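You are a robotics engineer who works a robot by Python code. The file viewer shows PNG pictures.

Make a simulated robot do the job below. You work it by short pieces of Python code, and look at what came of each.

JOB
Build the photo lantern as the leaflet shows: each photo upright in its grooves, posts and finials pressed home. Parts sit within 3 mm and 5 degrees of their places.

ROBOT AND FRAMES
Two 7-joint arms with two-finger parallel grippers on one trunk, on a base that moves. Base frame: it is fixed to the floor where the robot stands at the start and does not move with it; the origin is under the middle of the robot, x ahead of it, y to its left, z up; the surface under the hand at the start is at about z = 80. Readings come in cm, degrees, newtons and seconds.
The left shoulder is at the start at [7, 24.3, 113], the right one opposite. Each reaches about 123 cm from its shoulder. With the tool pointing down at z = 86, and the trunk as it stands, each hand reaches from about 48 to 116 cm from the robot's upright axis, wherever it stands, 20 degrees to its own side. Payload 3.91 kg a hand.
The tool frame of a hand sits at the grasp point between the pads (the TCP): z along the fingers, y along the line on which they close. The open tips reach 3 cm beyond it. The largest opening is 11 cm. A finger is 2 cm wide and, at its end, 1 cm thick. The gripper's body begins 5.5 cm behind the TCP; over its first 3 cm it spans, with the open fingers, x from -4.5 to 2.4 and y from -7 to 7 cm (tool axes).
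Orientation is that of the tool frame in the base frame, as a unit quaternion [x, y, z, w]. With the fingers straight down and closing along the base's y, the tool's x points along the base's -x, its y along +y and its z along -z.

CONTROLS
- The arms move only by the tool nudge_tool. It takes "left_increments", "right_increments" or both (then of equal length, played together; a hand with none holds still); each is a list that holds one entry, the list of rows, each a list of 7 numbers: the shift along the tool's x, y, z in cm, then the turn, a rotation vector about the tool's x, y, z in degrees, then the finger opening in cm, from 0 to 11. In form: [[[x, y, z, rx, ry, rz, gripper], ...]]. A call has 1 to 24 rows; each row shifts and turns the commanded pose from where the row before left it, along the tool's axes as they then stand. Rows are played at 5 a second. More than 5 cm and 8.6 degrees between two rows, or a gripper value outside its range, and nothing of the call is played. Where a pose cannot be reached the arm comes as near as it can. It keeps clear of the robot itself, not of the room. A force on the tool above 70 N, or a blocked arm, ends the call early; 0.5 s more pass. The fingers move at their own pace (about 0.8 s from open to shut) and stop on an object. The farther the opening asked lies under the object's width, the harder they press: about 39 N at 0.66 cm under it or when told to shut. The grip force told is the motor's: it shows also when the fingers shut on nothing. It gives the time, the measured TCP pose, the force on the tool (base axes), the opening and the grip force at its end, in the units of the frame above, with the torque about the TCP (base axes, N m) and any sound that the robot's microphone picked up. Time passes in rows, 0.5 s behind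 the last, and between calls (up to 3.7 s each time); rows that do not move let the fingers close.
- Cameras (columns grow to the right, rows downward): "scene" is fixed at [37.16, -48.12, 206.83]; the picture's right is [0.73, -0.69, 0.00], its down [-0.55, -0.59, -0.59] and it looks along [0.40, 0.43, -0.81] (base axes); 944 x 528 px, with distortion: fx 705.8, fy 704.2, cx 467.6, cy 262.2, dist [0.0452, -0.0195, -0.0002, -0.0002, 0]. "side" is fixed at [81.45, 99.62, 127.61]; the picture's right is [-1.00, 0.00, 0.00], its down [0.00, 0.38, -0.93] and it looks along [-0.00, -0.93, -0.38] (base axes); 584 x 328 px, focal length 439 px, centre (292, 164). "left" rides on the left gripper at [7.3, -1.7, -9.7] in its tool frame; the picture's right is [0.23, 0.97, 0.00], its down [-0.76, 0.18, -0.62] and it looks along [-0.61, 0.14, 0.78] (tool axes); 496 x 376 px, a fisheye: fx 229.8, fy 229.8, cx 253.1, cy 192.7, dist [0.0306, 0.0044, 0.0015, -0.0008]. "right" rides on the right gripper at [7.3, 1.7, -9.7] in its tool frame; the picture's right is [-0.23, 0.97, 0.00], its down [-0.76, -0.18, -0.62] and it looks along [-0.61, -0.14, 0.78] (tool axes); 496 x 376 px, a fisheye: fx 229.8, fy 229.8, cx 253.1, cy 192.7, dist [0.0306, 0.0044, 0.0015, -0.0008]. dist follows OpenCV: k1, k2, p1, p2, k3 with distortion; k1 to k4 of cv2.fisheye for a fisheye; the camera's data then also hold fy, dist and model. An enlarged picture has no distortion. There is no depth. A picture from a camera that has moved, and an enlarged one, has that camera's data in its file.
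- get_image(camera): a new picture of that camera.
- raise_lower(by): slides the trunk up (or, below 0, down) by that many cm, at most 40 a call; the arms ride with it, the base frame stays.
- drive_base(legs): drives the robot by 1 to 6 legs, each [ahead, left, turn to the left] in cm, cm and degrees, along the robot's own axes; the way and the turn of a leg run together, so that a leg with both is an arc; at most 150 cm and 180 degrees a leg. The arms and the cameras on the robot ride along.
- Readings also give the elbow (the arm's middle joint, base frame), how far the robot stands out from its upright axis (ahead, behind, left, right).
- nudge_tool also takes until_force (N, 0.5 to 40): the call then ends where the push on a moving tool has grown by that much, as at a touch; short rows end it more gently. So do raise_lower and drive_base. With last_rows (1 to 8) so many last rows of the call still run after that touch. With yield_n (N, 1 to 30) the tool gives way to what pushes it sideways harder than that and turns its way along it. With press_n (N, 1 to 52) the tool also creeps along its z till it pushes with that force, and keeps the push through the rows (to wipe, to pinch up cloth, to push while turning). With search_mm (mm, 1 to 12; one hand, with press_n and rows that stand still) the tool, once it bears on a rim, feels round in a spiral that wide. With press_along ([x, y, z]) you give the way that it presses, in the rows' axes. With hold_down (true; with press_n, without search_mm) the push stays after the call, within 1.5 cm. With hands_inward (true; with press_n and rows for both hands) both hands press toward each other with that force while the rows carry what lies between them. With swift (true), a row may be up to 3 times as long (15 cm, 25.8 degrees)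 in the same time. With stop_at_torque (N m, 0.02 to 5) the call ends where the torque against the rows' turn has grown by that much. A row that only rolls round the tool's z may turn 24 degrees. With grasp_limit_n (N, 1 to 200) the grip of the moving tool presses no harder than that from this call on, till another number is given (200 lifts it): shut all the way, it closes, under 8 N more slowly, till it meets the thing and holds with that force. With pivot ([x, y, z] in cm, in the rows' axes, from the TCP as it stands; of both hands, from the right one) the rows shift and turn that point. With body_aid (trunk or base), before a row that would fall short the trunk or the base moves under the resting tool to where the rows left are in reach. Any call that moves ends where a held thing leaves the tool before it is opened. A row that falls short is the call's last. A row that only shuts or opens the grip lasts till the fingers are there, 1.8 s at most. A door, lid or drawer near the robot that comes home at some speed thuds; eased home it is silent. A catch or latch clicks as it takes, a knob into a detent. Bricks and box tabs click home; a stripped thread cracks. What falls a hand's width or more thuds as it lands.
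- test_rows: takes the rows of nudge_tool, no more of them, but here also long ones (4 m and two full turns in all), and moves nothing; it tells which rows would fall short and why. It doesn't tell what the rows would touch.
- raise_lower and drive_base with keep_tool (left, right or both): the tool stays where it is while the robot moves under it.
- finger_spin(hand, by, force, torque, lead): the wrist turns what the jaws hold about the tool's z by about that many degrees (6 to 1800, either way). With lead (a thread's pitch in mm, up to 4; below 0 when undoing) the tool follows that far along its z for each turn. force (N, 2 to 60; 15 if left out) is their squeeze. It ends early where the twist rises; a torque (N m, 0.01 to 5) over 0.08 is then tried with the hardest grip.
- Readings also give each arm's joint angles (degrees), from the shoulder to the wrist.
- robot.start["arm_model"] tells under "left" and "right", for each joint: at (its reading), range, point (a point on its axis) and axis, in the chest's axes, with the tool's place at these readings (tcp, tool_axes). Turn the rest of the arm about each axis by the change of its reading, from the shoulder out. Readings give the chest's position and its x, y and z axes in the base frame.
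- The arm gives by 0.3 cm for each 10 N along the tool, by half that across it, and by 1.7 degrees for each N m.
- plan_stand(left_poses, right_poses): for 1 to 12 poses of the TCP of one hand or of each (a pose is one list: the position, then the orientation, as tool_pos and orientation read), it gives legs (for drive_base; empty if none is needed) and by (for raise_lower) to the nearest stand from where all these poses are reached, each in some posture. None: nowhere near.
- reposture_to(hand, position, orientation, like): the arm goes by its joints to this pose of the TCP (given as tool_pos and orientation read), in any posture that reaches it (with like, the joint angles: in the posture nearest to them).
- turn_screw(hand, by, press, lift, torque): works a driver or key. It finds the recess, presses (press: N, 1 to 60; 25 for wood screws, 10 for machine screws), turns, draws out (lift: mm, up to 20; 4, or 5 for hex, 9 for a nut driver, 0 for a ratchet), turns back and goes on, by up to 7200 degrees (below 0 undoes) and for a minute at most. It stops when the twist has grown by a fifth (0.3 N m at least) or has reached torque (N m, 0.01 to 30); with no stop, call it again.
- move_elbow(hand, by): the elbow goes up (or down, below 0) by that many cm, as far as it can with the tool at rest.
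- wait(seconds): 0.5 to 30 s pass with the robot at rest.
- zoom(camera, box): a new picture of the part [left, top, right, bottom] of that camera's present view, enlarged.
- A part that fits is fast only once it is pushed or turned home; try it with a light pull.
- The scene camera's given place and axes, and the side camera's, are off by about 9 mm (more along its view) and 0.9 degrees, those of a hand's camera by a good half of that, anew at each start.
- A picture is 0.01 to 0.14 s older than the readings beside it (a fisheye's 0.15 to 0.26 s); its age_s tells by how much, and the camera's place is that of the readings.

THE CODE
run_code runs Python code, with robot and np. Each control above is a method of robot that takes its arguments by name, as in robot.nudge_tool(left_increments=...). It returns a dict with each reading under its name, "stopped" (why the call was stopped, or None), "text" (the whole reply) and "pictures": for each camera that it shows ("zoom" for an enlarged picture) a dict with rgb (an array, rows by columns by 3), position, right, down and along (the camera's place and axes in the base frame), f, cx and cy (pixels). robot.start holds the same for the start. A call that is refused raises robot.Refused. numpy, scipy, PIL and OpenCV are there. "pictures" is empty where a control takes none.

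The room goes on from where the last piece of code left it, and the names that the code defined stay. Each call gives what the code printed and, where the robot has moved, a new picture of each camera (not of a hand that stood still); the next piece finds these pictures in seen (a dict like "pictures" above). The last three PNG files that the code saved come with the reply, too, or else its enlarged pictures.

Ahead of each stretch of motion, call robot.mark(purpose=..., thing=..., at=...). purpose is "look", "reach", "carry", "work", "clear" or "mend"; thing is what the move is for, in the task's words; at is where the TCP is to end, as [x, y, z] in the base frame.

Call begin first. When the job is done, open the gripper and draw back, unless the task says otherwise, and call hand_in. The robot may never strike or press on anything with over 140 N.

Request:
begin()

```text
The code runs in /workdir/runs/start0.
clock: 0.0
left_tool_pos: [69.33, 34.29, 110.34]
left_orientation: [0.001, 1.0, -0.001, -0.001]
left_wrist_force: [0.3, -0.2, -0.5]
left_ft_torque: [0.05, 0.01, -0.01]
left_grip_width: 10.99
left_finger_force: 0.2
left_joint angles: [77.8, 57.4, -54.8, 112.2, 92.9, -115.2, 53.4]
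left_elbow: [38.59, 68.11, 108.49]
right_tool_pos: [67.04, -22.28, 113.93]
right_orientation: [0.0, 1.0, -0.001, -0.002]
right_wrist_force: [-1.0, 0.7, 1.0]
right_ft_torque: [-0.05, -0.02, 0.02]
right_grip_width: 11.0
right_finger_force: 0.1
right_joint angles: [85.1, 48.1, -59.8, 114.9, -81.8, 115.3, -112.4]
right_elbow: [45.52, -62.46, 111.68]
trunk travel left (down, up): [-57.5, 36.5]
robot x, y, heading: [-0.09, 0.13, 0.0]
stands out: [75.9, 27.0, 77.9, 71.7]
chest position: [1.16, 0.08, 112.85]
chest axes: [[1.0, 0.0, -0.0092], [0.0, 1.0, -0.0007], [0.0092, 0.0007, 1.0]]
at 0 s; pictures: scene, right, left, side
```

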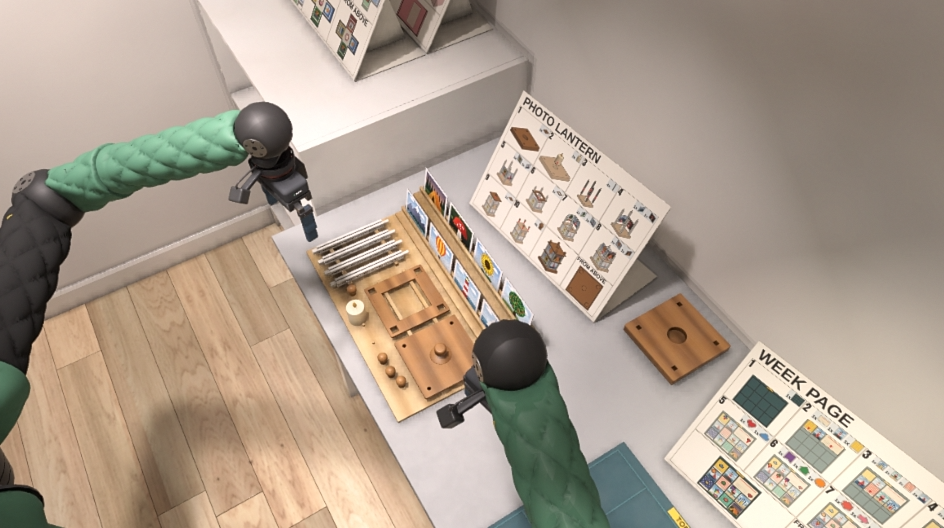

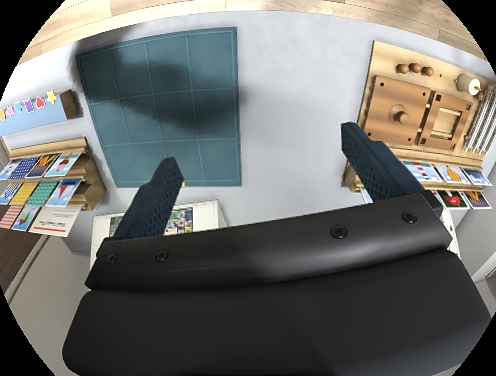

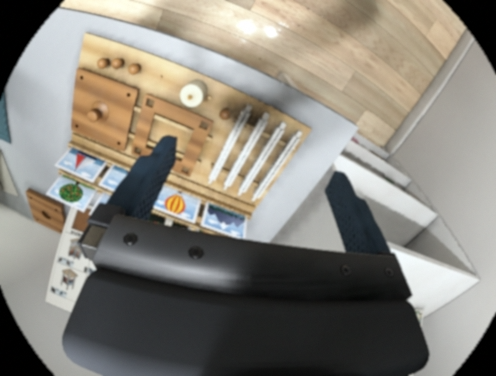

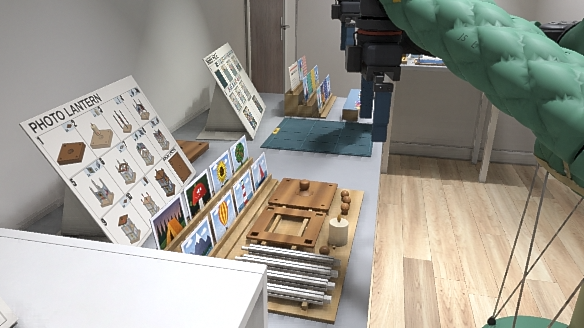

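```python
from PIL import Image
import cv2
def save(p,name):
    Image.fromarray(p['rgb']).save(name)
z=robot.zoom(camera='scene',box=[465,85,680,325]); print(z['text']); 
p=z['pictures']['zoom']; print({k:(v if k!='rgb' else v.shape) for k,v in p.items()}); save(p,'a.png')
z=robot.zoom(camera='side',box=[15,70,205,255]); save(z['pictures']['zoom'],'b.png')
z=robot.zoom(camera='scene',box=[300,160,550,430]); save(z['pictures']['zoom'],'c.png')
print(robot.start.keys()); print(robot.start['arm_model'])
```

```text
2.18 times; it has an f, cx and cy of its own
{'position': array([ 37.16, -48.12, 206.83]), 'right': array([ 0.7279, -0.6857,  0.    ]), 'down': array([-0.5535, -0.5875, -0.5903]), 'along': array([ 0.4048,  0.4297, -0.8072]), 'f': 1537.8, 'cx': 244.3, 'cy': 385.7, 'age_s': 0.048, 'rgb': (523, 944, 3)}
dict_keys(['stopped', 'text', 'clock', 'left_tool_pos', 'left_orientation', 'left_wrist_force', 'left_ft_torque', 'left_grip_width', 'left_finger_force', 'left_joint angles', 'left_elbow', 'right_tool_pos', 'right_orientation', 'right_wrist_force', 'right_ft_torque', 'right_grip_width', 'right_finger_force', 'right_joint angles', 'right_elbow', 'trunk travel left (down, up)', 'robot x, y, heading', 'stands out', 'chest position', 'chest axes', 'pictures', 'arm_model'])
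{'left': {'at': [77.81, 57.35, -54.78, 112.23, 92.94, -115.25, 53.43], 'range': [[-66.0, 170.0], [-23.0, 147.0], [-147.0, 147.0], [2.0, 144.0], [-164.0, 164.0], [-115.0, 115.0], [-172.0, 172.0]], 'point': [[5.96, 15.51, 0.14], [5.96, 24.17, 0.15], [14.54, 37.83, -1.61], [37.47, 68.07, -4.14], [48.89, 58.74, 3.03], [66.93, 34.06, 17.79], [67.03, 34.07, 12.29]], 'axis': [[0.0, -1.0, -0.0007], [0.2021, -0.0007, 0.9794], [-0.5284, -0.8421, 0.1085], [0.3104, -0.3105, -0.8985], [-0.5316, 0.7268, -0.4349], [-0.8029, -0.5959, -0.0144], [-0.0171, -0.0012, 0.9999]], 'slides': [False, False, False, False, False, False, False], 'tcp': [67.26, 34.09, -1.2], 'tool_axes': [[-0.9999, -0.0002, -0.0171], [-0.0002, 1.0, 0.0011], [0.0171, 0.0012, -0.9999]]}, 'right': {'at': [85.12, 48.14, -59.77, 114.85, -81.81, 115.27, -112.38], 'range': [[-66.0, 170.0], [-23.0, 147.0], [-147.0, 147.0], [2.0, 144.0], [-164.0, 164.0], [-115.0, 115.0], [-172.0, 172.0]], 'point': [[5.96, -15.66, 0.12], [5.96, -24.33, 0.11], [16.76, -36.41, -0.72], [44.47, -62.47, -0.97], [53.16, -50.72, 6.48], [64.61, -22.35, 21.18], [64.7, -22.35, 15.68]], 'axis': [[0.0, -1.0, -0.0007], [-0.076, 0.0007, -0.9971], [0.6654, -0.7448, -0.0512], [-0.3083, -0.3366, 0.8898], [0.3373, 0.8359, 0.4331], [-0.9243, 0.3812, -0.016], [0.0174, 0.0002, -0.9998]], 'slides': [False, False, False, False, False, False, False], 'tcp': [64.94, -22.34, 2.18], 'tool_axes': [[-0.9998, 0.0006, -0.0174], [0.0006, 1.0, 0.0002], [0.0174, 0.0002, -0.9998]]}}
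at 0 s; pictures: a.png, b.png, c.png
```

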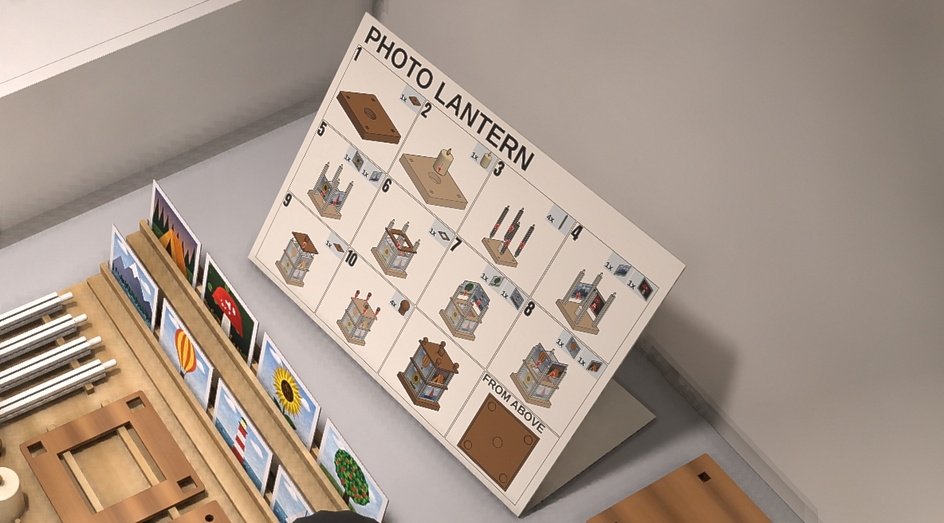

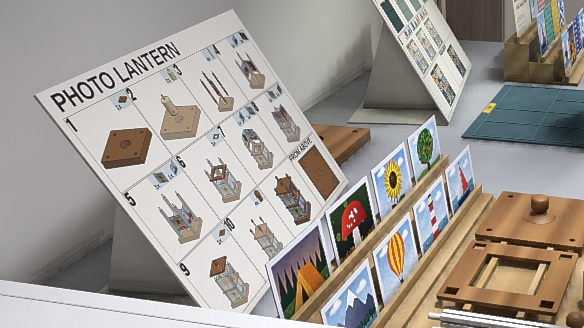

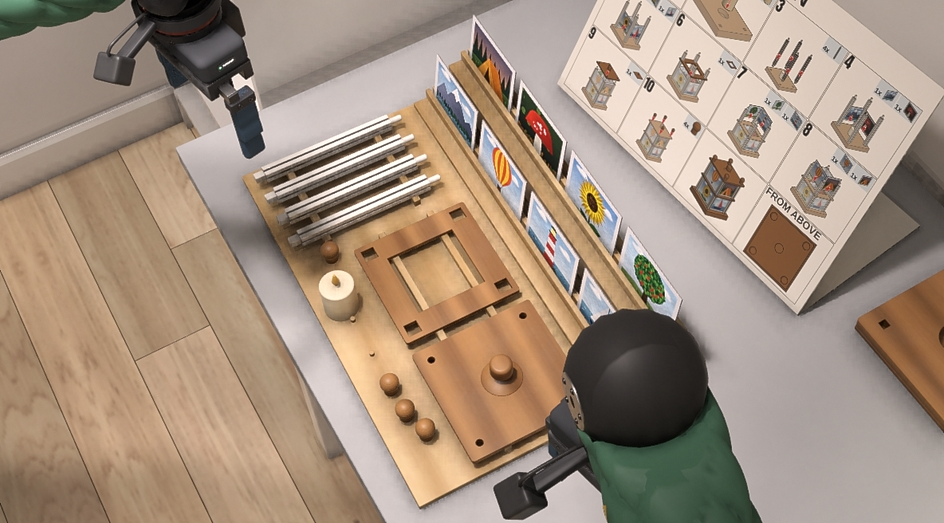

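```python
def zm(cam,box,name=None):
    z=robot.zoom(camera=cam,box=[int(b) for b in box]); p=z['pictures']['zoom']
    if name: save(p,name)
    print(z['text'],p['rgb'].shape, p['f'],p['cx'],p['cy'])
    return p
p1=zm('scene',[490,100,640,184],'a.png')
p2=zm('scene',[470,150,620,234],'b.png')
p3=zm('scene',[525,185,675,269],'c.png')
```

```text
6.22 times; it has an f, cx and cy of its own (523, 944, 3) 4391.6 -132.2 1009.0
6.22 times; it has an f, cx and cy of its own (523, 944, 3) 4387.3 -8.1 698.1
6.22 times; it has an f, cx and cy of its own (523, 944, 3) 4387.3 -348.6 480.4
at 0 s; pictures: a.png, b.png, c.png
```

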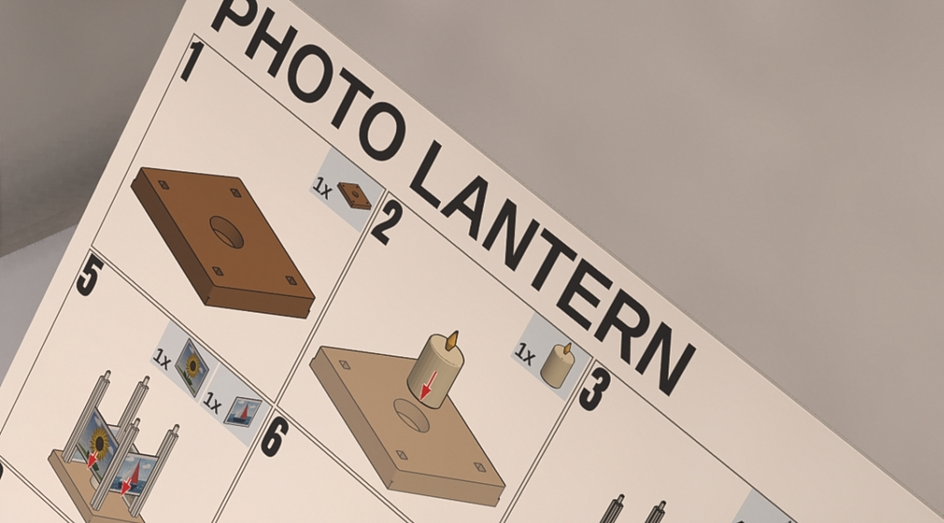

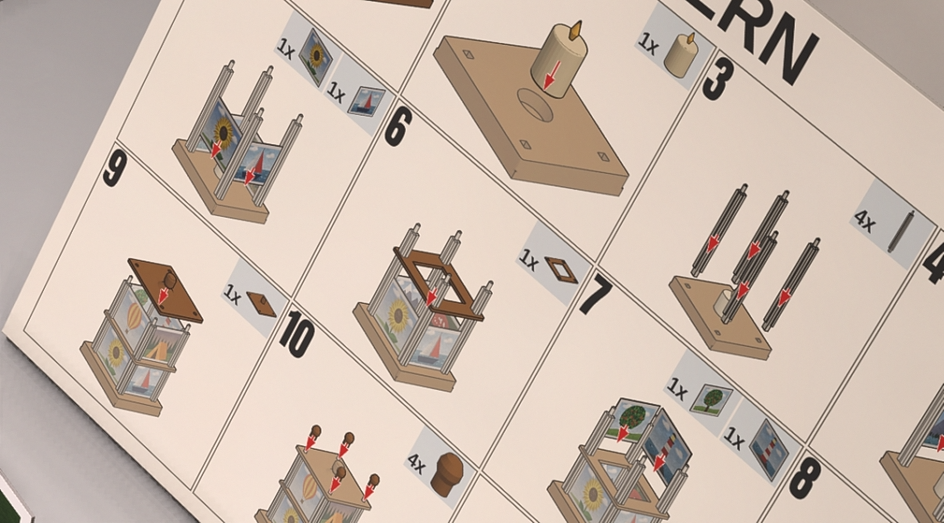

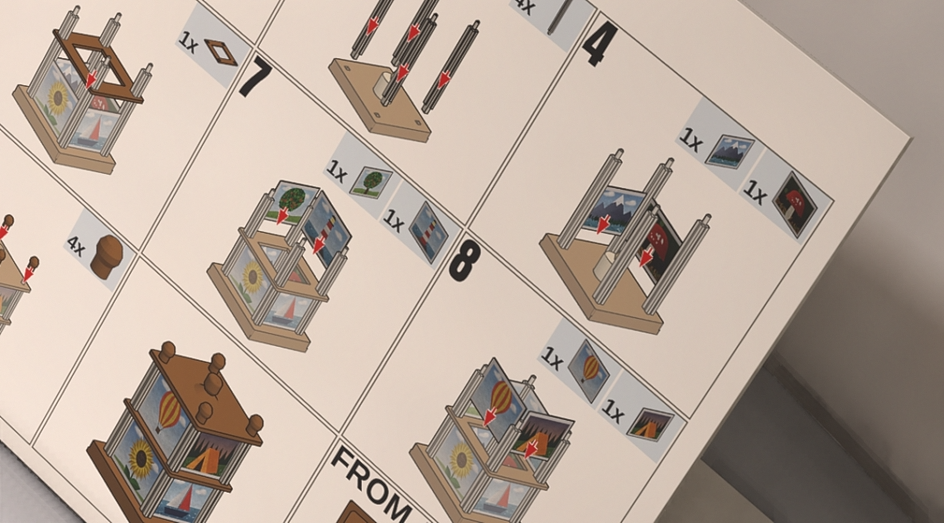

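```python
def zq(cam,box):
    return robot.zoom(camera=cam,box=[int(b) for b in box])['pictures']['zoom']
def ray(p,u,v):
    # undistorted pictures or with dist
    pt=np.array([[[u,v]]],float)
    K=np.array([[p['f'],0,p['cx']],[0,p.get('fy',p['f']),p['cy']],[0,0,1.]])
    if 'dist' in p and p['dist'] is not None:
        if 'fish' in str(p.get('model','')):
            n=cv2.fisheye.undistortPoints(pt,K,np.array(p['dist'],float))[0,0]
        else:
            n=cv2.undistortPoints(pt,K,np.array(p['dist'],float))[0,0]
    else:
        n=np.array([(u-p['cx'])/p['f'],(v-p['cy'])/p['f']])
    d=n[0]*np.array(p['right'])+n[1]*np.array(p['down'])+np.array(p['along'])
    return np.array(p['position'],float),d/np.linalg.norm(d)
def proj(p,X):
    X=np.atleast_2d(np.array(X,float))
    R=np.array([p['right'],p['down'],p['along']],float)
    c=(X-np.array(p['position']))@R.T
    K=np.array([[p['f'],0,p['cx']],[0,p.get('fy',p['f']),p['cy']],[0,0,1.]])
    if 'dist' in p and p['dist'] is not None:
        if 'fish' in str(p.get('model','')):
            r=np.hypot(c[:,0],c[:,1]); th=np.arctan2(r,c[:,2]); k=p['dist']
            td=th*(1+k[0]*th**2+k[1]*th**4+k[2]*th**6+k[3]*th**8)
            s=td/np.maximum(r,1e-9)
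            return np.c_[K[0,0]*c[:,0]*s+K[0,2],K[1,1]*c[:,1]*s+K[1,2]]
        return cv2.projectPoints(c,np.zeros(3),np.zeros(3),K,np.array(p['dist'],float))[0][:,0]
    return np.c_[p['f']*c[:,0]/c[:,2]+p['cx'],p['f']*c[:,1]/c[:,2]+p['cy']]
def onz(p,u,v,z):
    o,d=ray(p,u,v); return o+d*(z-o[2])/d[2]
def tri(*obs):
    A=np.zeros((3,3));b=np.zeros(3)
    rs=[ray(*o) for o in obs]
    for o,d in rs:
        M=np.eye(3)-np.outer(d,d);A+=M;b+=M@o
    X=np.linalg.solve(A,b)
    return X,[round(float(np.linalg.norm(np.cross(X-o,d))),2) for o,d in rs]
S0=robot.start['pictures']
for k in S0: print(k,{a:b for a,b in S0[k].items() if a!='rgb'})
sc=S0['scene']; sd=S0['side']
cs=[(524.5,91),(670,207),(595,321),(470,204)]
print(tri((sc,524.5,91),(sd,20,123)),tri((sc,670,207),(sd,131,75)))
# mosaic
W,H=1800,1440
def nrm(p,u,v):
    o,d=ray(p,u,v); return np.array([d@p['right'],d@p['down']])/(d@p['along'])
Hm=cv2.getPerspectiveTransform(np.float32([[0,0],[W,0],[W,H],[0,H]]),np.float32([nrm(sc,*c) for c in cs]))
out=np.zeros((H,W,3),np.uint8)
for bx in (460,560):
  for by in (85,160,240):
    p=zq('scene',[bx,by,bx+150,by+84])
    K=np.array([[p['f'],0,p['cx']],[0,p['f'],p['cy']],[0,0,1.]])
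    w=cv2.warpPerspective(p['rgb'],K@Hm,(W,H),flags=cv2.INTER_CUBIC|cv2.WARP_INVERSE_MAP)
    m=cv2.warpPerspective(np.full(p['rgb'].shape[:2],255,np.uint8),K@Hm,(W,H),flags=cv2.INTER_NEAREST|cv2.WARP_INVERSE_MAP)
    m=cv2.erode(m,np.ones((7,7)))
    out[m>0]=w[m>0]
Image.fromarray(out).save('leaf.png')
Image.fromarray(out[520:1440,:1000]).save('a.png')
Image.fromarray(out[100:1440,850:]).save('b.png')
```

```text
scene {'position': array([ 37.16, -48.12, 206.83]), 'right': array([ 0.7279, -0.6857,  0.    ]), 'down': array([-0.5535, -0.5875, -0.5903]), 'along': array([ 0.4048,  0.4297, -0.8072]), 'f': 705.8, 'cx': 467.6, 'cy': 262.2, 'fy': 704.2, 'dist': array([ 0.0452, -0.0195, -0.0002, -0.0002,  0.    ]), 'model': 'radial', 'age_s': 0.048}
right {'position': array([ 59.73, -20.48, 123.6 ]), 'right': array([ 0.2274,  0.9738, -0.0028]), 'down': array([ 0.7623, -0.1761,  0.6229]), 'along': array([ 0.6061, -0.1437, -0.7824]), 'f': 229.8, 'cx': 253.1, 'cy': 192.7, 'fy': 229.8, 'dist': array([ 0.0306,  0.0044,  0.0015, -0.0008]), 'model': 'fisheye', 'age_s': 0.214}
left {'position': array([ 62.12,  32.43, 120.02]), 'right': array([-0.2278,  0.9737,  0.0011]), 'down': array([0.7618, 0.1776, 0.623 ]), 'along': array([ 0.6064,  0.1427, -0.7822]), 'f': 229.8, 'cx': 253.1, 'cy': 192.7, 'fy': 229.8, 'dist': array([ 0.0306,  0.0044,  0.0015, -0.0008]), 'model': 'fisheye', 'age_s': 0.251}
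side {'position': array([ 81.45,  99.62, 127.61]), 'right': array([-1.   ,  0.002,  0.   ]), 'down': array([ 8.000e-04,  3.756e-01, -9.268e-01]), 'along': array([-0.0019, -0.9268, -0.3756]), 'f': 438.6, 'cx': 292.0, 'cy': 164.0, 'age_s': 0.046}
(array([126.71821817,  29.49322469, 106.79690428]), [0.33, 0.33]) (array([122.35433892, -11.70800138, 107.16201655]), [0.54, 0.54])
at 0 s; pictures: leaf.png, a.png, b.png
```

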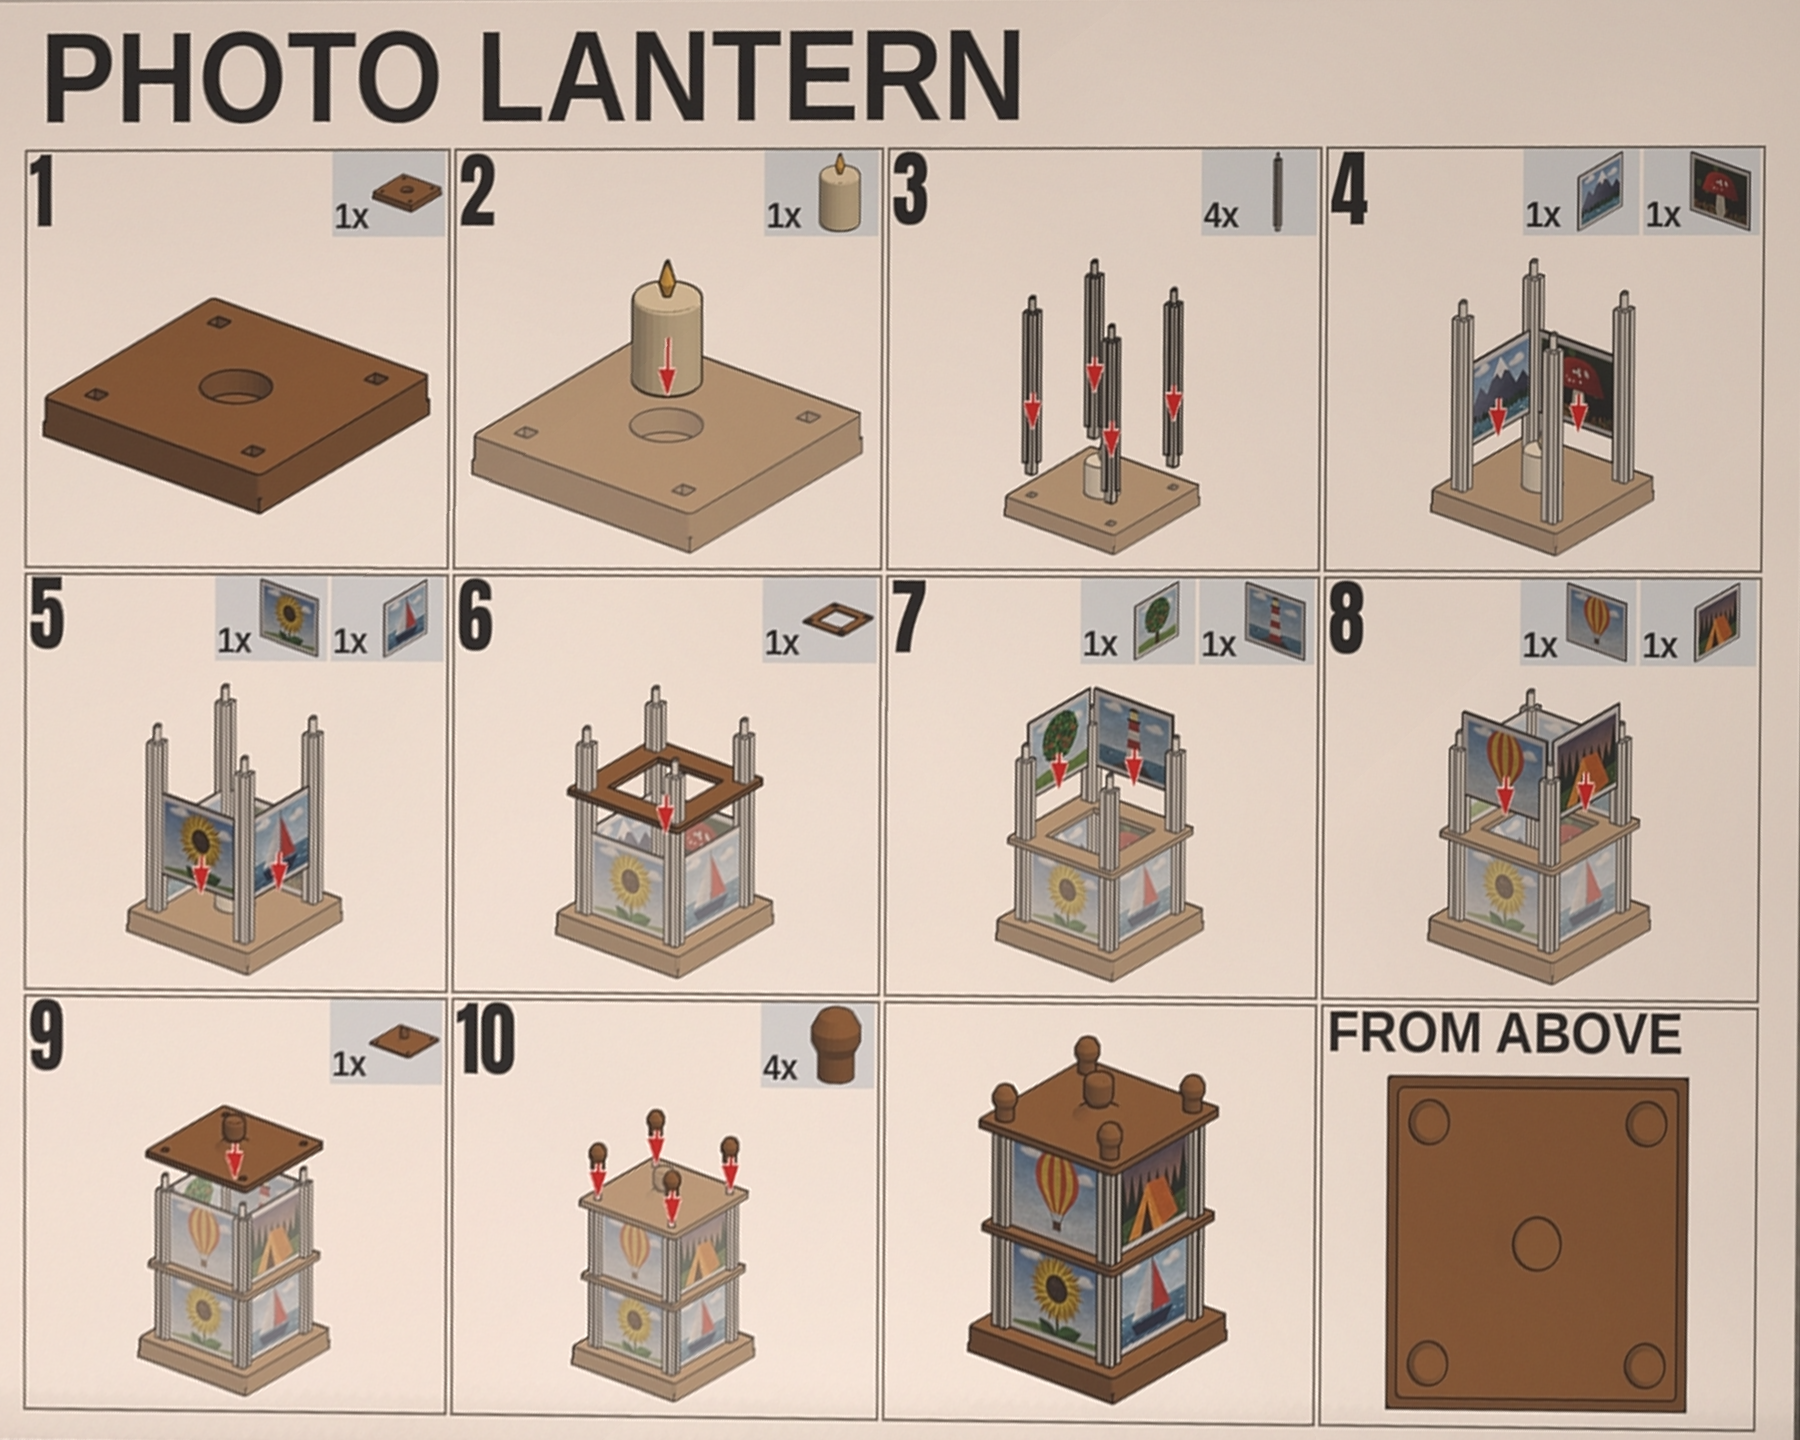

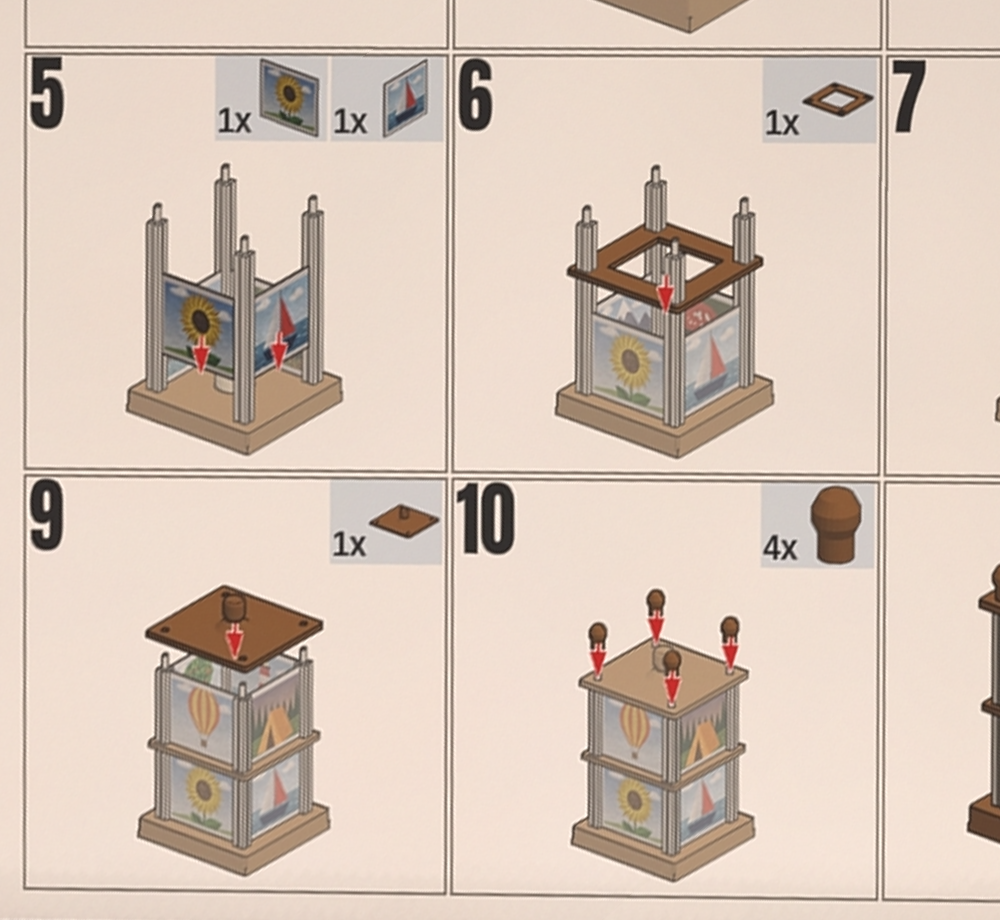

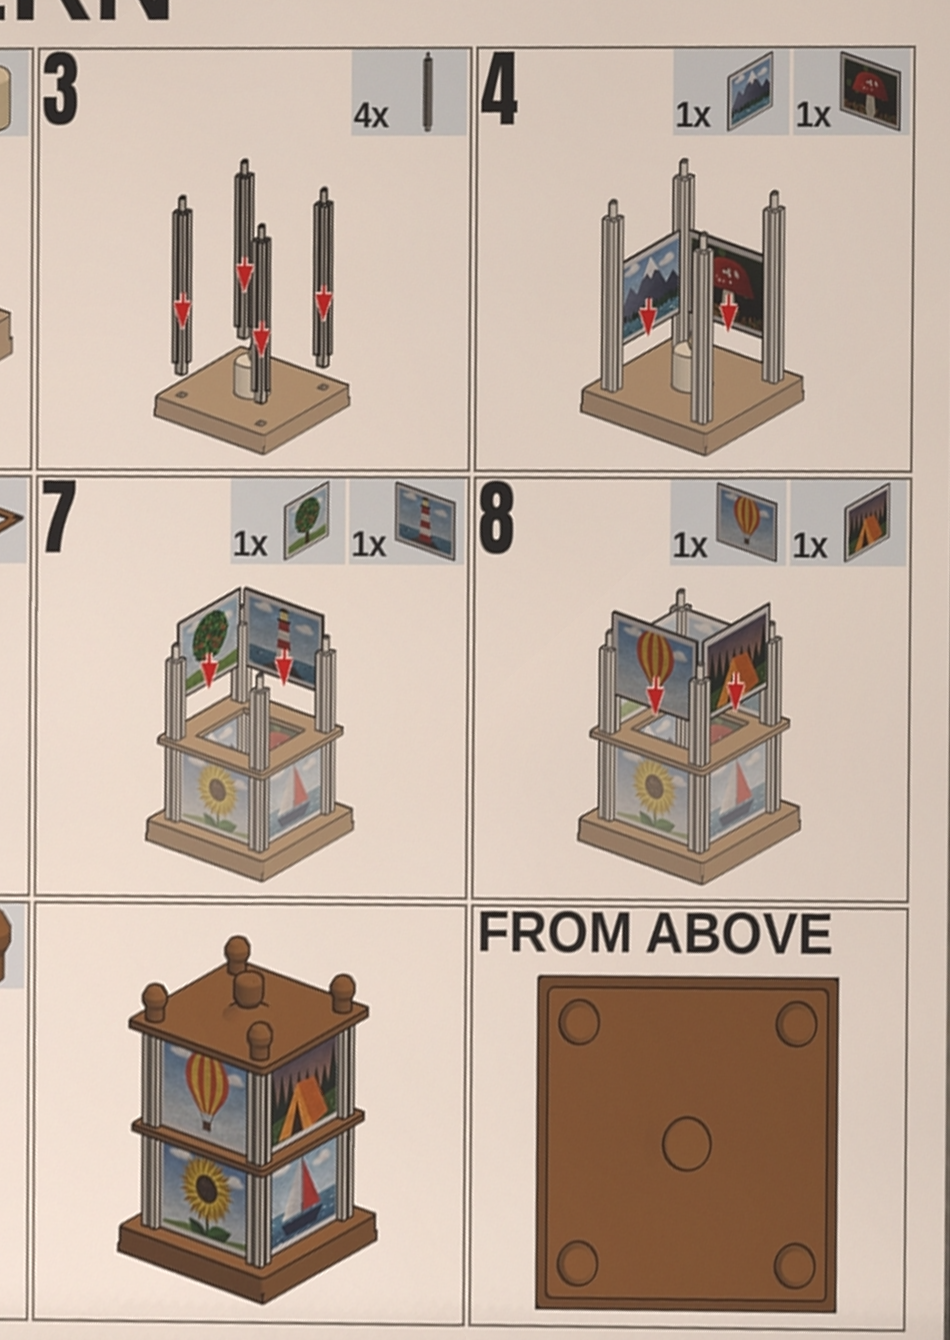

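```python
Z={}
Z['base']=zm('scene',[605,290,755,384],'a.png')
Z['posts']=zm('scene',[295,210,445,294],'b.png')
Z['sposts']=zm('side',[225,228,345,322],'c.png')
```

```text
5.56 times; it has an f, cx and cy of its own (523, 944, 3) 3923.9 -702.5 -154.1
6.22 times; it has an f, cx and cy of its own (523, 944, 3) 4387.3 1077.0 325.0
3.49 times; it has an f, cx and cy of its own (328, 584, 3) 1530.4 316.4 -223.3
at 0 s; pictures: a.png, b.png, c.png
```

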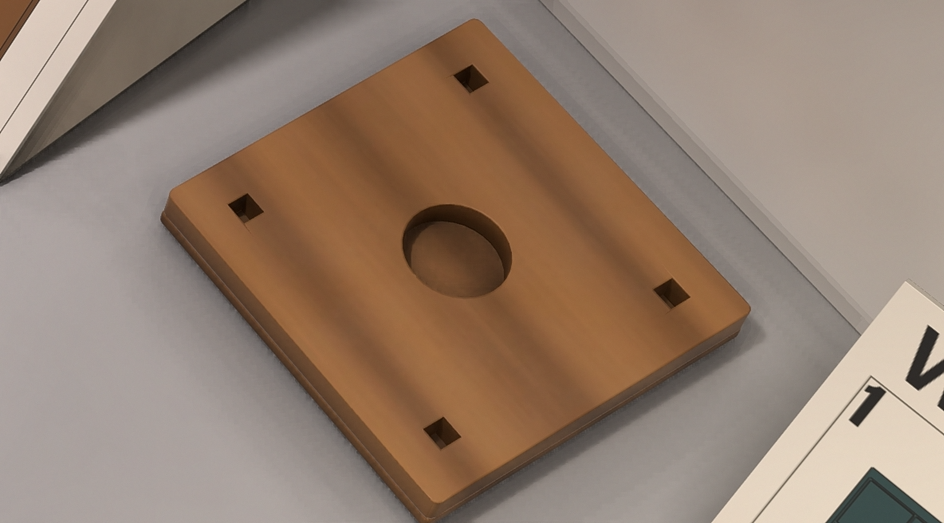

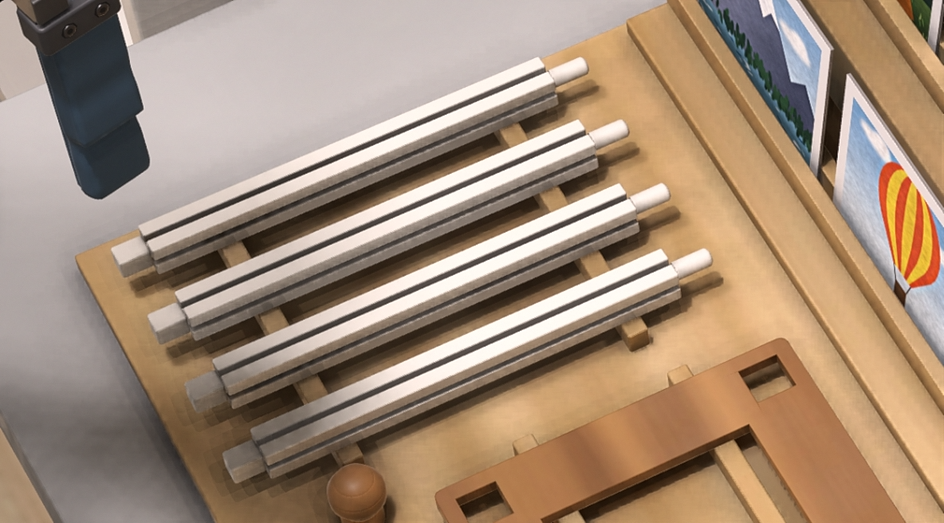

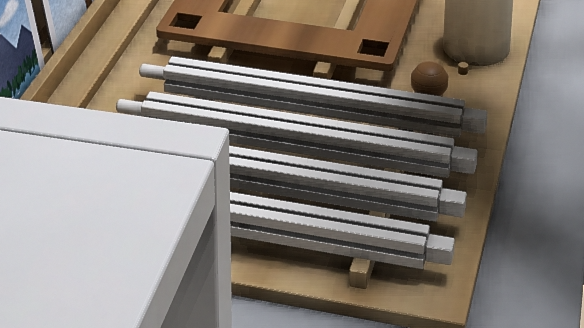

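```python
Z['mid']=zm('scene',[325,255,475,339],'a.png')
Z['roof']=zm('scene',[355,320,505,404],'b.png')
Z['rack1']=zm('scene',[380,165,530,249],'c.png')
```

```text
6.21 times; it has an f, cx and cy of its own (523, 944, 3) 4383.1 890.7 44.9
6.22 times; it has an f, cx and cy of its own (523, 944, 3) 4391.6 705.3 -359.9
6.22 times; it has an f, cx and cy of its own (523, 944, 3) 4387.3 550.1 605.0
at 0 s; pictures: a.png, b.png, c.png
```

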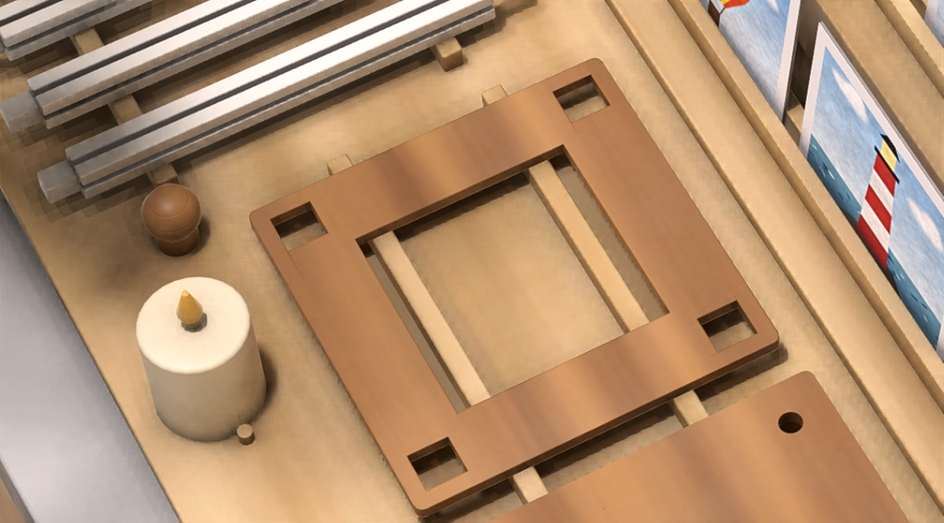

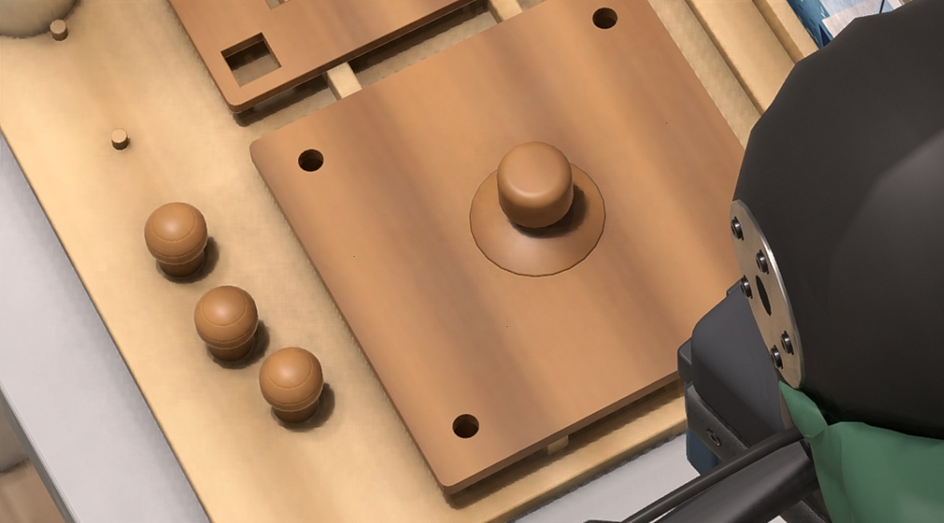

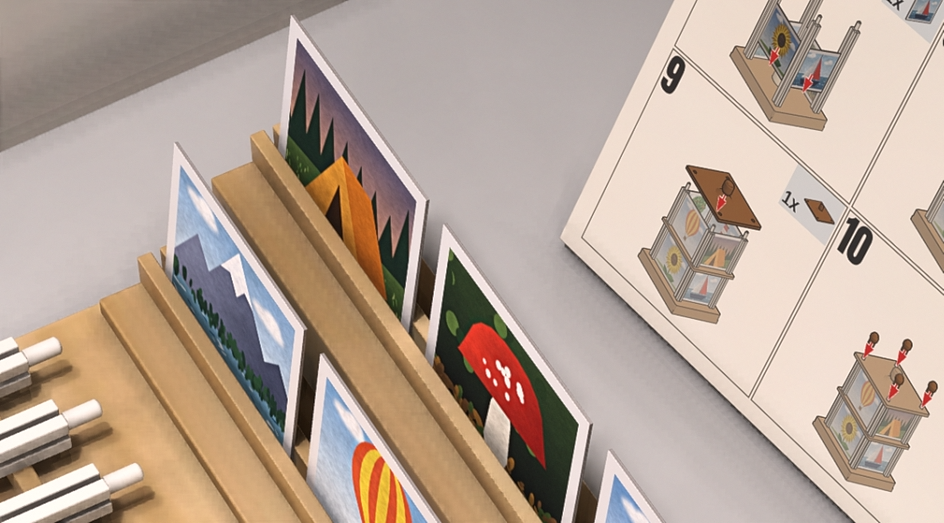

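```python
Z['rack2']=zm('scene',[410,240,560,324],'a.png')
Z['srack']=zm('side',[145,135,285,262],'b.png')
Z['sroof']=zm('side',[255,175,365,255],'c.png')
```

```text
6.22 times; it has an f, cx and cy of its own (523, 944, 3) 4387.3 363.8 138.2
2.58 times; it has an f, cx and cy of its own (328, 584, 3) 1132.8 490.9 74.9
4.10 times; it has an f, cx and cy of its own (328, 584, 3) 1798.3 218.2 -45.1
at 0 s; pictures: a.png, b.png, c.png
```

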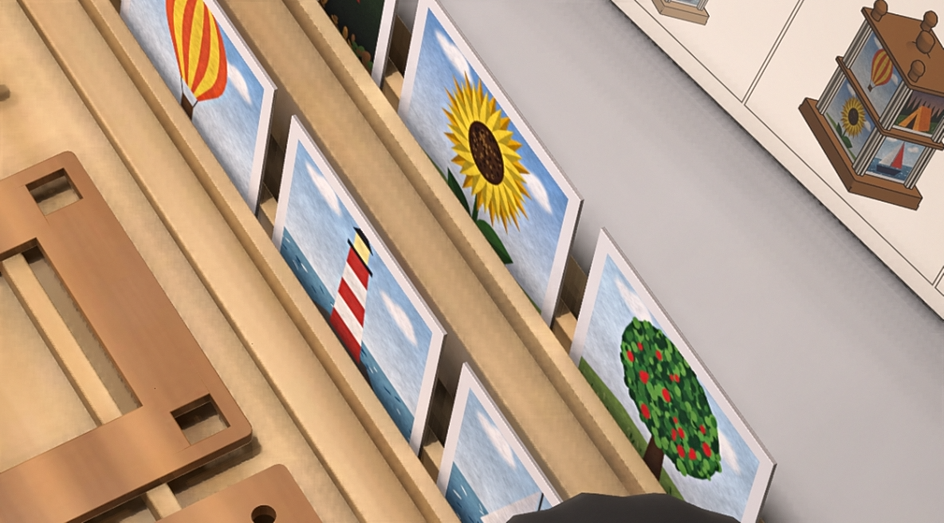

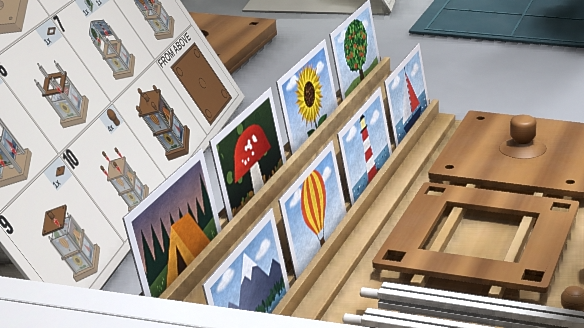

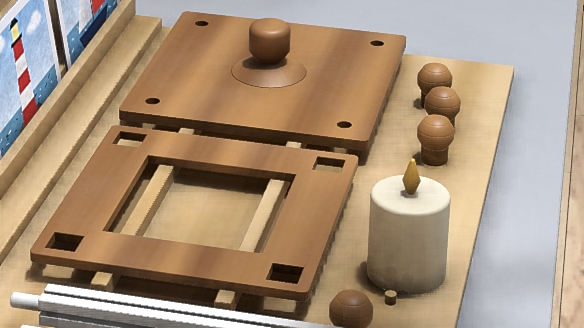

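```python
np.set_printoptions(precision=2,suppress=True,linewidth=160)
T={
'roofhole_a':[(Z['roof'],311,160),(Z['sroof'],344,124.5)],
'roofhole_b':[(Z['roof'],605,18),(Z['sroof'],152.5,101)],
'roofhole_c':[(Z['roof'],466,426),(Z['sroof'],377,43)],
'knobtop':[(Z['roof'],534,169),(Z['sroof'],270,25)],
'flame':[(Z['mid'],185,291),(Z['sroof'],413,159)],
'peg':[(Z['mid'],245,431),(Z['sroof'],391,294)],
'fin1':[(Z['roof'],176,232),(Z['sroof'],436,131)],
'fin2':[(Z['roof'],226,316),(Z['sroof'],442,103)],
'fin3':[(Z['roof'],291,378),(Z['sroof'],434.5,79)],
'fin0':[(Z['mid'],171,212),(Z['sroof'],351,310)],
'fr_h1':[(Z['mid'],299,225),(Z['sroof'],286,273)],
'fr_h2':[(Z['mid'],581,99),(Z['sroof'],65,242)],
'fr_h3':[(Z['mid'],727,326),(Z['sroof'],131,139)],
'fr_h4':[(Z['mid'],438,463),(Z['sroof'],329,164)],
'p4pin':[(Z['posts'],708,258),(Z['sposts'],140,70)],
'p3pin':[(Z['posts'],666,192),(Z['sposts'],118,105)],
'tent_tl':[(Z['rack1'],292,16),(Z['srack'],123,219)],
'tent_tr':[(Z['rack1'],427,201),(Z['srack'],203,151)],
'mush_tl':[(Z['rack1'],444,225),(Z['srack'],209,143)],
'mush_tr':[(Z['rack1'],591,424),(Z['srack'],271,88)],
'sun_tr':[(Z['rack2'],581,200),(Z['srack'],326,39)],
'tree_tl':[(Z['rack2'],603,229),(Z['srack'],330,34)],
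'mount_tl':[(Z['rack1'],176,142),(Z['srack'],203,286)],
'mount_tr':[(Z['rack1'],305,327),(Z['srack'],272,209)],
'ball_tl':[(Z['rack1'],322,354),(Z['srack'],278,200)],
'ball_tr':[(Z['rack2'],275,89),(Z['srack'],332,141)],
'light_tl':[(Z['rack2'],294,115),(Z['srack'],337,135)],
'light_tr':[(Z['rack2'],445,335),(Z['srack'],381,86)],
'boat_tl':[(Z['rack2'],465,363),(Z['srack'],385,80)],
}
P={}
for k,o in T.items():
    X,r=tri(*o); P[k]=X; print(k,X,r)
for z in (80,82,82.5):
    print(z,[onz(Z['base'],*c,z) for c in [(246,208),(471,78),(672,293),(442,432),(457,251)]])
    print([onz(Z['base'],*c,z) for c in [(168,192),(476,16),(753,309),(437,505)]])
print('table', [onz(sc,*c,80) for c in [(272,237),(435,527),(500,140),(690,285),(750,350),(623,443),(490,527),(595,321),(657,277),(470,204),(665,460)]])
print('tray',[onz(sc,*c,81) for c in [(307,251),(400,421),(405,210)]])
```

```text
roofhole_a [75.2  11.84 82.27] [0.84, 0.84]
roofhole_b [85.7   9.12 82.39] [0.8, 0.8]
roofhole_c [72.56  1.35 82.31] [0.88, 0.88]
knobtop [79.11  5.27 85.31] [0.87, 0.87]
flame [72.91 24.34 86.91] [0.85, 0.85]
peg [73.48 23.35 78.79] [0.76, 0.76]
fin1 [70.32 12.81 82.35] [0.87, 0.87]
fin2 [69.59  9.42 82.32] [0.86, 0.86]
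fin3 [69.67  6.35 82.33] [0.88, 0.88]
fin0 [76.04 30.02 82.24] [0.78, 0.78]
fr_h1 [78.89 26.64 82.11] [0.81, 0.81]
fr_h2 [89.41 23.89 82.17] [0.73, 0.73]
fr_h3 [86.73 13.41 82.27] [0.8, 0.8]
fr_h4 [76.27 16.12 82.16] [0.84, 0.84]
p4pin [91.38 29.23 82.33] [0.64, 0.64]
p3pin [92.19 32.51 82.34] [0.65, 0.65]
tent_tl [104.73  37.47  93.02] [0.54, 0.54]
tent_tr [102.17  27.68  93.04] [0.69, 0.69]
mush_tl [101.94  26.5   93.05] [0.61, 0.61]
mush_tr [99.37 16.64 93.23] [0.73, 0.73]
sun_tr [96.53  5.66 93.34] [0.79, 0.79]
tree_tl [96.3   4.4  93.33] [0.75, 0.75]
mount_tl [99.92 38.74 88.97] [0.62, 0.62]
mount_tr [97.41 28.98 89.1 ] [0.72, 0.72]
ball_tl [97.13 27.69 89.09] [0.64, 0.64]
ball_tr [94.6  17.92 89.15] [0.73, 0.73]
light_tl [94.35 16.72 89.11] [0.73, 0.73]
light_tr [91.74  6.86 89.31] [0.8, 0.8]
boat_tl [91.46  5.63 89.36] [0.78, 0.78]
80 [array([115.12, -17.25,  80.  ]), array([125.98, -19.52,  80.  ]), array([123.71, -30.34,  80.  ]), array([112.86, -28.01,  80.  ]), array([119.37, -23.81,  80.  ])]
[array([113.54, -14.8 ,  80.  ]), array([128.45, -17.92,  80.  ]), array([125.31, -32.79,  80.  ]), array([110.38, -29.66,  80.  ])]
82 [array([113.89, -17.74,  82.  ]), array([124.58, -19.97,  82.  ]), array([122.34, -30.62,  82.  ]), array([111.67, -28.33,  82.  ]), array([118.08, -24.19,  82.  ])]
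[array([112.33, -15.32,  82.  ]), array([127.01, -18.4 ,  82.  ]), array([123.92, -33.03,  82.  ]), array([109.22, -29.96,  82.  ])]
82.5 [array([113.59, -17.86,  82.5 ]), array([124.23, -20.09,  82.5 ]), array([122.  , -30.69,  82.5 ]), array([111.37, -28.41,  82.5 ]), array([117.75, -24.29,  82.5 ])]
[array([112.03, -15.45,  82.5 ]), array([126.65, -18.52,  82.5 ]), array([123.58, -33.09,  82.5 ]), array([108.93, -30.03,  82.5 ])]
table [array([73.22, 55.13, 80.  ]), array([ 57.45, -18.32,  80.  ]), array([133.25,  41.85,  80.  ]), array([131.62, -18.1 ,  80.  ]), array([127.28, -35.95,  80.  ]), array([ 93.14, -31.01,  80.  ]), array([ 64.41, -24.88,  80.  ]), array([109.7 , -10.04,  80.  ]), array([128.14, -11.92,  80.  ]), array([112.91,  31.46,  80.  ]), array([ 96.22, -38.32,  80.  ])]
tray [array([76.33, 45.67, 81.  ]), array([65.37,  0.48, 81.  ]), array([100.  ,  39.89,  81.  ])]
at 0 s; pictures: none, as the robot has not moved
```

```python
Z['L1']=zm('left',[65,40,165,160],'a.png')
Z['L2']=zm('left',[195,90,320,205],'b.png')
Z['R1']=zm('right',[355,45,496,165],'c.png')
for k in ('L1','L2','R1'): print({a:b for a,b in Z[k].items() if a!='rgb'})
```

```text
2.48 times; it has an f, cx and cy of its own (496, 496, 3) 571.0 721.2 581.4
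3.63 times; it has an f, cx and cy of its own (496, 496, 3) 834.8 229.5 429.1
1.07 times; it has an f, cx and cy of its own (496, 496, 3) 246.0 -31.8 527.4
{'position': array([ 62.12,  32.43, 120.02]), 'right': array([-0.23,  0.97,  0.  ]), 'down': array([0.76, 0.18, 0.62]), 'along': array([ 0.61,  0.14, -0.78]), 'f': 571.0, 'cx': 721.2, 'cy': 581.4, 'age_s': 0.251}
{'position': array([ 62.12,  32.43, 120.02]), 'right': array([-0.23,  0.97,  0.  ]), 'down': array([0.76, 0.18, 0.62]), 'along': array([ 0.61,  0.14, -0.78]), 'f': 834.8, 'cx': 229.5, 'cy': 429.1, 'age_s': 0.251}
{'position': array([ 59.73, -20.48, 123.6 ]), 'right': array([ 0.23,  0.97, -0.  ]), 'down': array([ 0.76, -0.18,  0.62]), 'along': array([ 0.61, -0.14, -0.78]), 'f': 246.0, 'cx': -31.8, 'cy': 527.4, 'age_s': 0.214}
at 0 s; pictures: a.png, b.png, c.png
```

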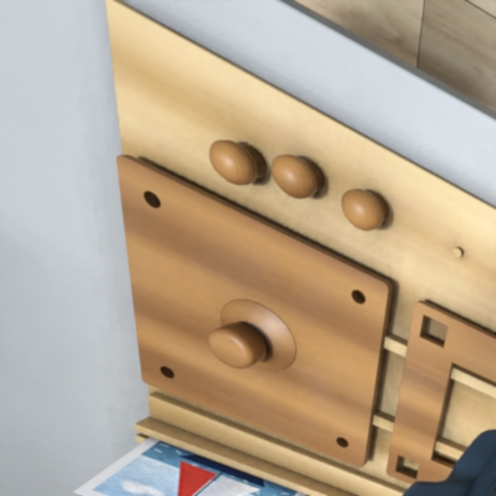

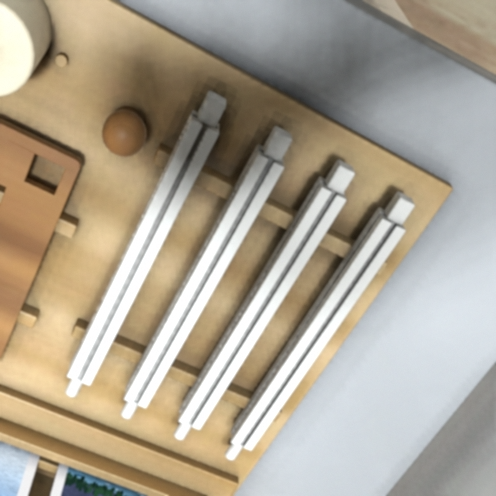

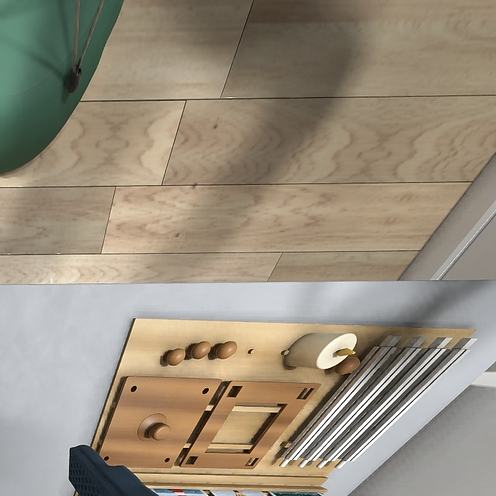

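```python
from scipy.spatial.transform import Rotation as Rot
from scipy.optimize import least_squares
from PIL import ImageDraw
DELTA={c:np.zeros(6) for c in ('scene','side','left','right')}
def corr(p,d=None):
    d=DELTA[p['cam']] if d is None else d
    R=np.array([p['right'],p['down'],p['along']],float).T
    U,_,Vt=np.linalg.svd(R);R=U@Vt
    R2=R@Rot.from_rotvec(np.radians(d[3:])).as_matrix()
    q=dict(p);q['position']=np.array(p['position'])+R@d[:3];q['right'],q['down'],q['along']=R2.T
    return q
FULL={}
def full(cam):
    p=robot.get_image(camera=cam)['pictures'][cam];p['cam']=cam;FULL[cam]=p;return p
for c in DELTA: full(c)
def zq(cam,box):
    p=robot.zoom(camera=cam,box=[int(round(b)) for b in box])['pictures']['zoom'];p['cam']=cam;return p
def look(cam,X,hpx=None,fresh=False):
    p=full(cam) if fresh else FULL[cam]
    h,w=p['rgb'].shape[:2]
    u,v=proj(corr(p),X)[0]
    if hpx is None: hpx={'scene':44,'side':27,'left':30,'right':30}[cam]
    wx=hpx*(w/h if cam in('scene','side') else 1)
    u=np.clip(u,wx,w-wx);v=np.clip(v,hpx,h-hpx)
    return zq(cam,[u-wx,v-hpx,u+wx,v+hpx])
for k,c in [('base','scene'),('posts','scene'),('mid','scene'),('roof','scene'),('rack1','scene'),('rack2','scene'),('sposts','side'),('srack','side'),('sroof','side'),('L1','left'),('L2','left'),('R1','right')]: Z[k]['cam']=c
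def tri2(*obs): return tri(*[(corr(p),u,v) for p,u,v in obs])
def montage(items,name,cols=3,size=None):
    ims=[Image.fromarray(i) if isinstance(i,np.ndarray) else i for i in items]
    w=max(i.width for i in ims);h=max(i.height for i in ims)
    rows=(len(ims)+cols-1)//cols
    M=Image.new('RGB',(w*min(cols,len(ims)),h*rows))
    for n,i in enumerate(ims): M.paste(i,((n%cols)*w,(n//cols)*h))
    M.save(name)
Z['R2']=zq('right',[362,70,442,150]);Z['R3']=zq('right',[410,80,470,150]);Z['R4']=zq('right',[200,15,260,75]);Z['R5']=zq('right',[195,150,255,210])
Z['L3']=zq('left',[130,85,215,170])
montage([Z[k]['rgb'] for k in('R2','R3','L3')],'a.png')
montage([Z[k]['rgb'] for k in('R4','R5')],'b.png')
Z['smat']=zq('side',[255,105,385,178]);save(Z['smat'],'c.png')
```

```text
at 0 s; pictures: a.png, b.png, c.png
```

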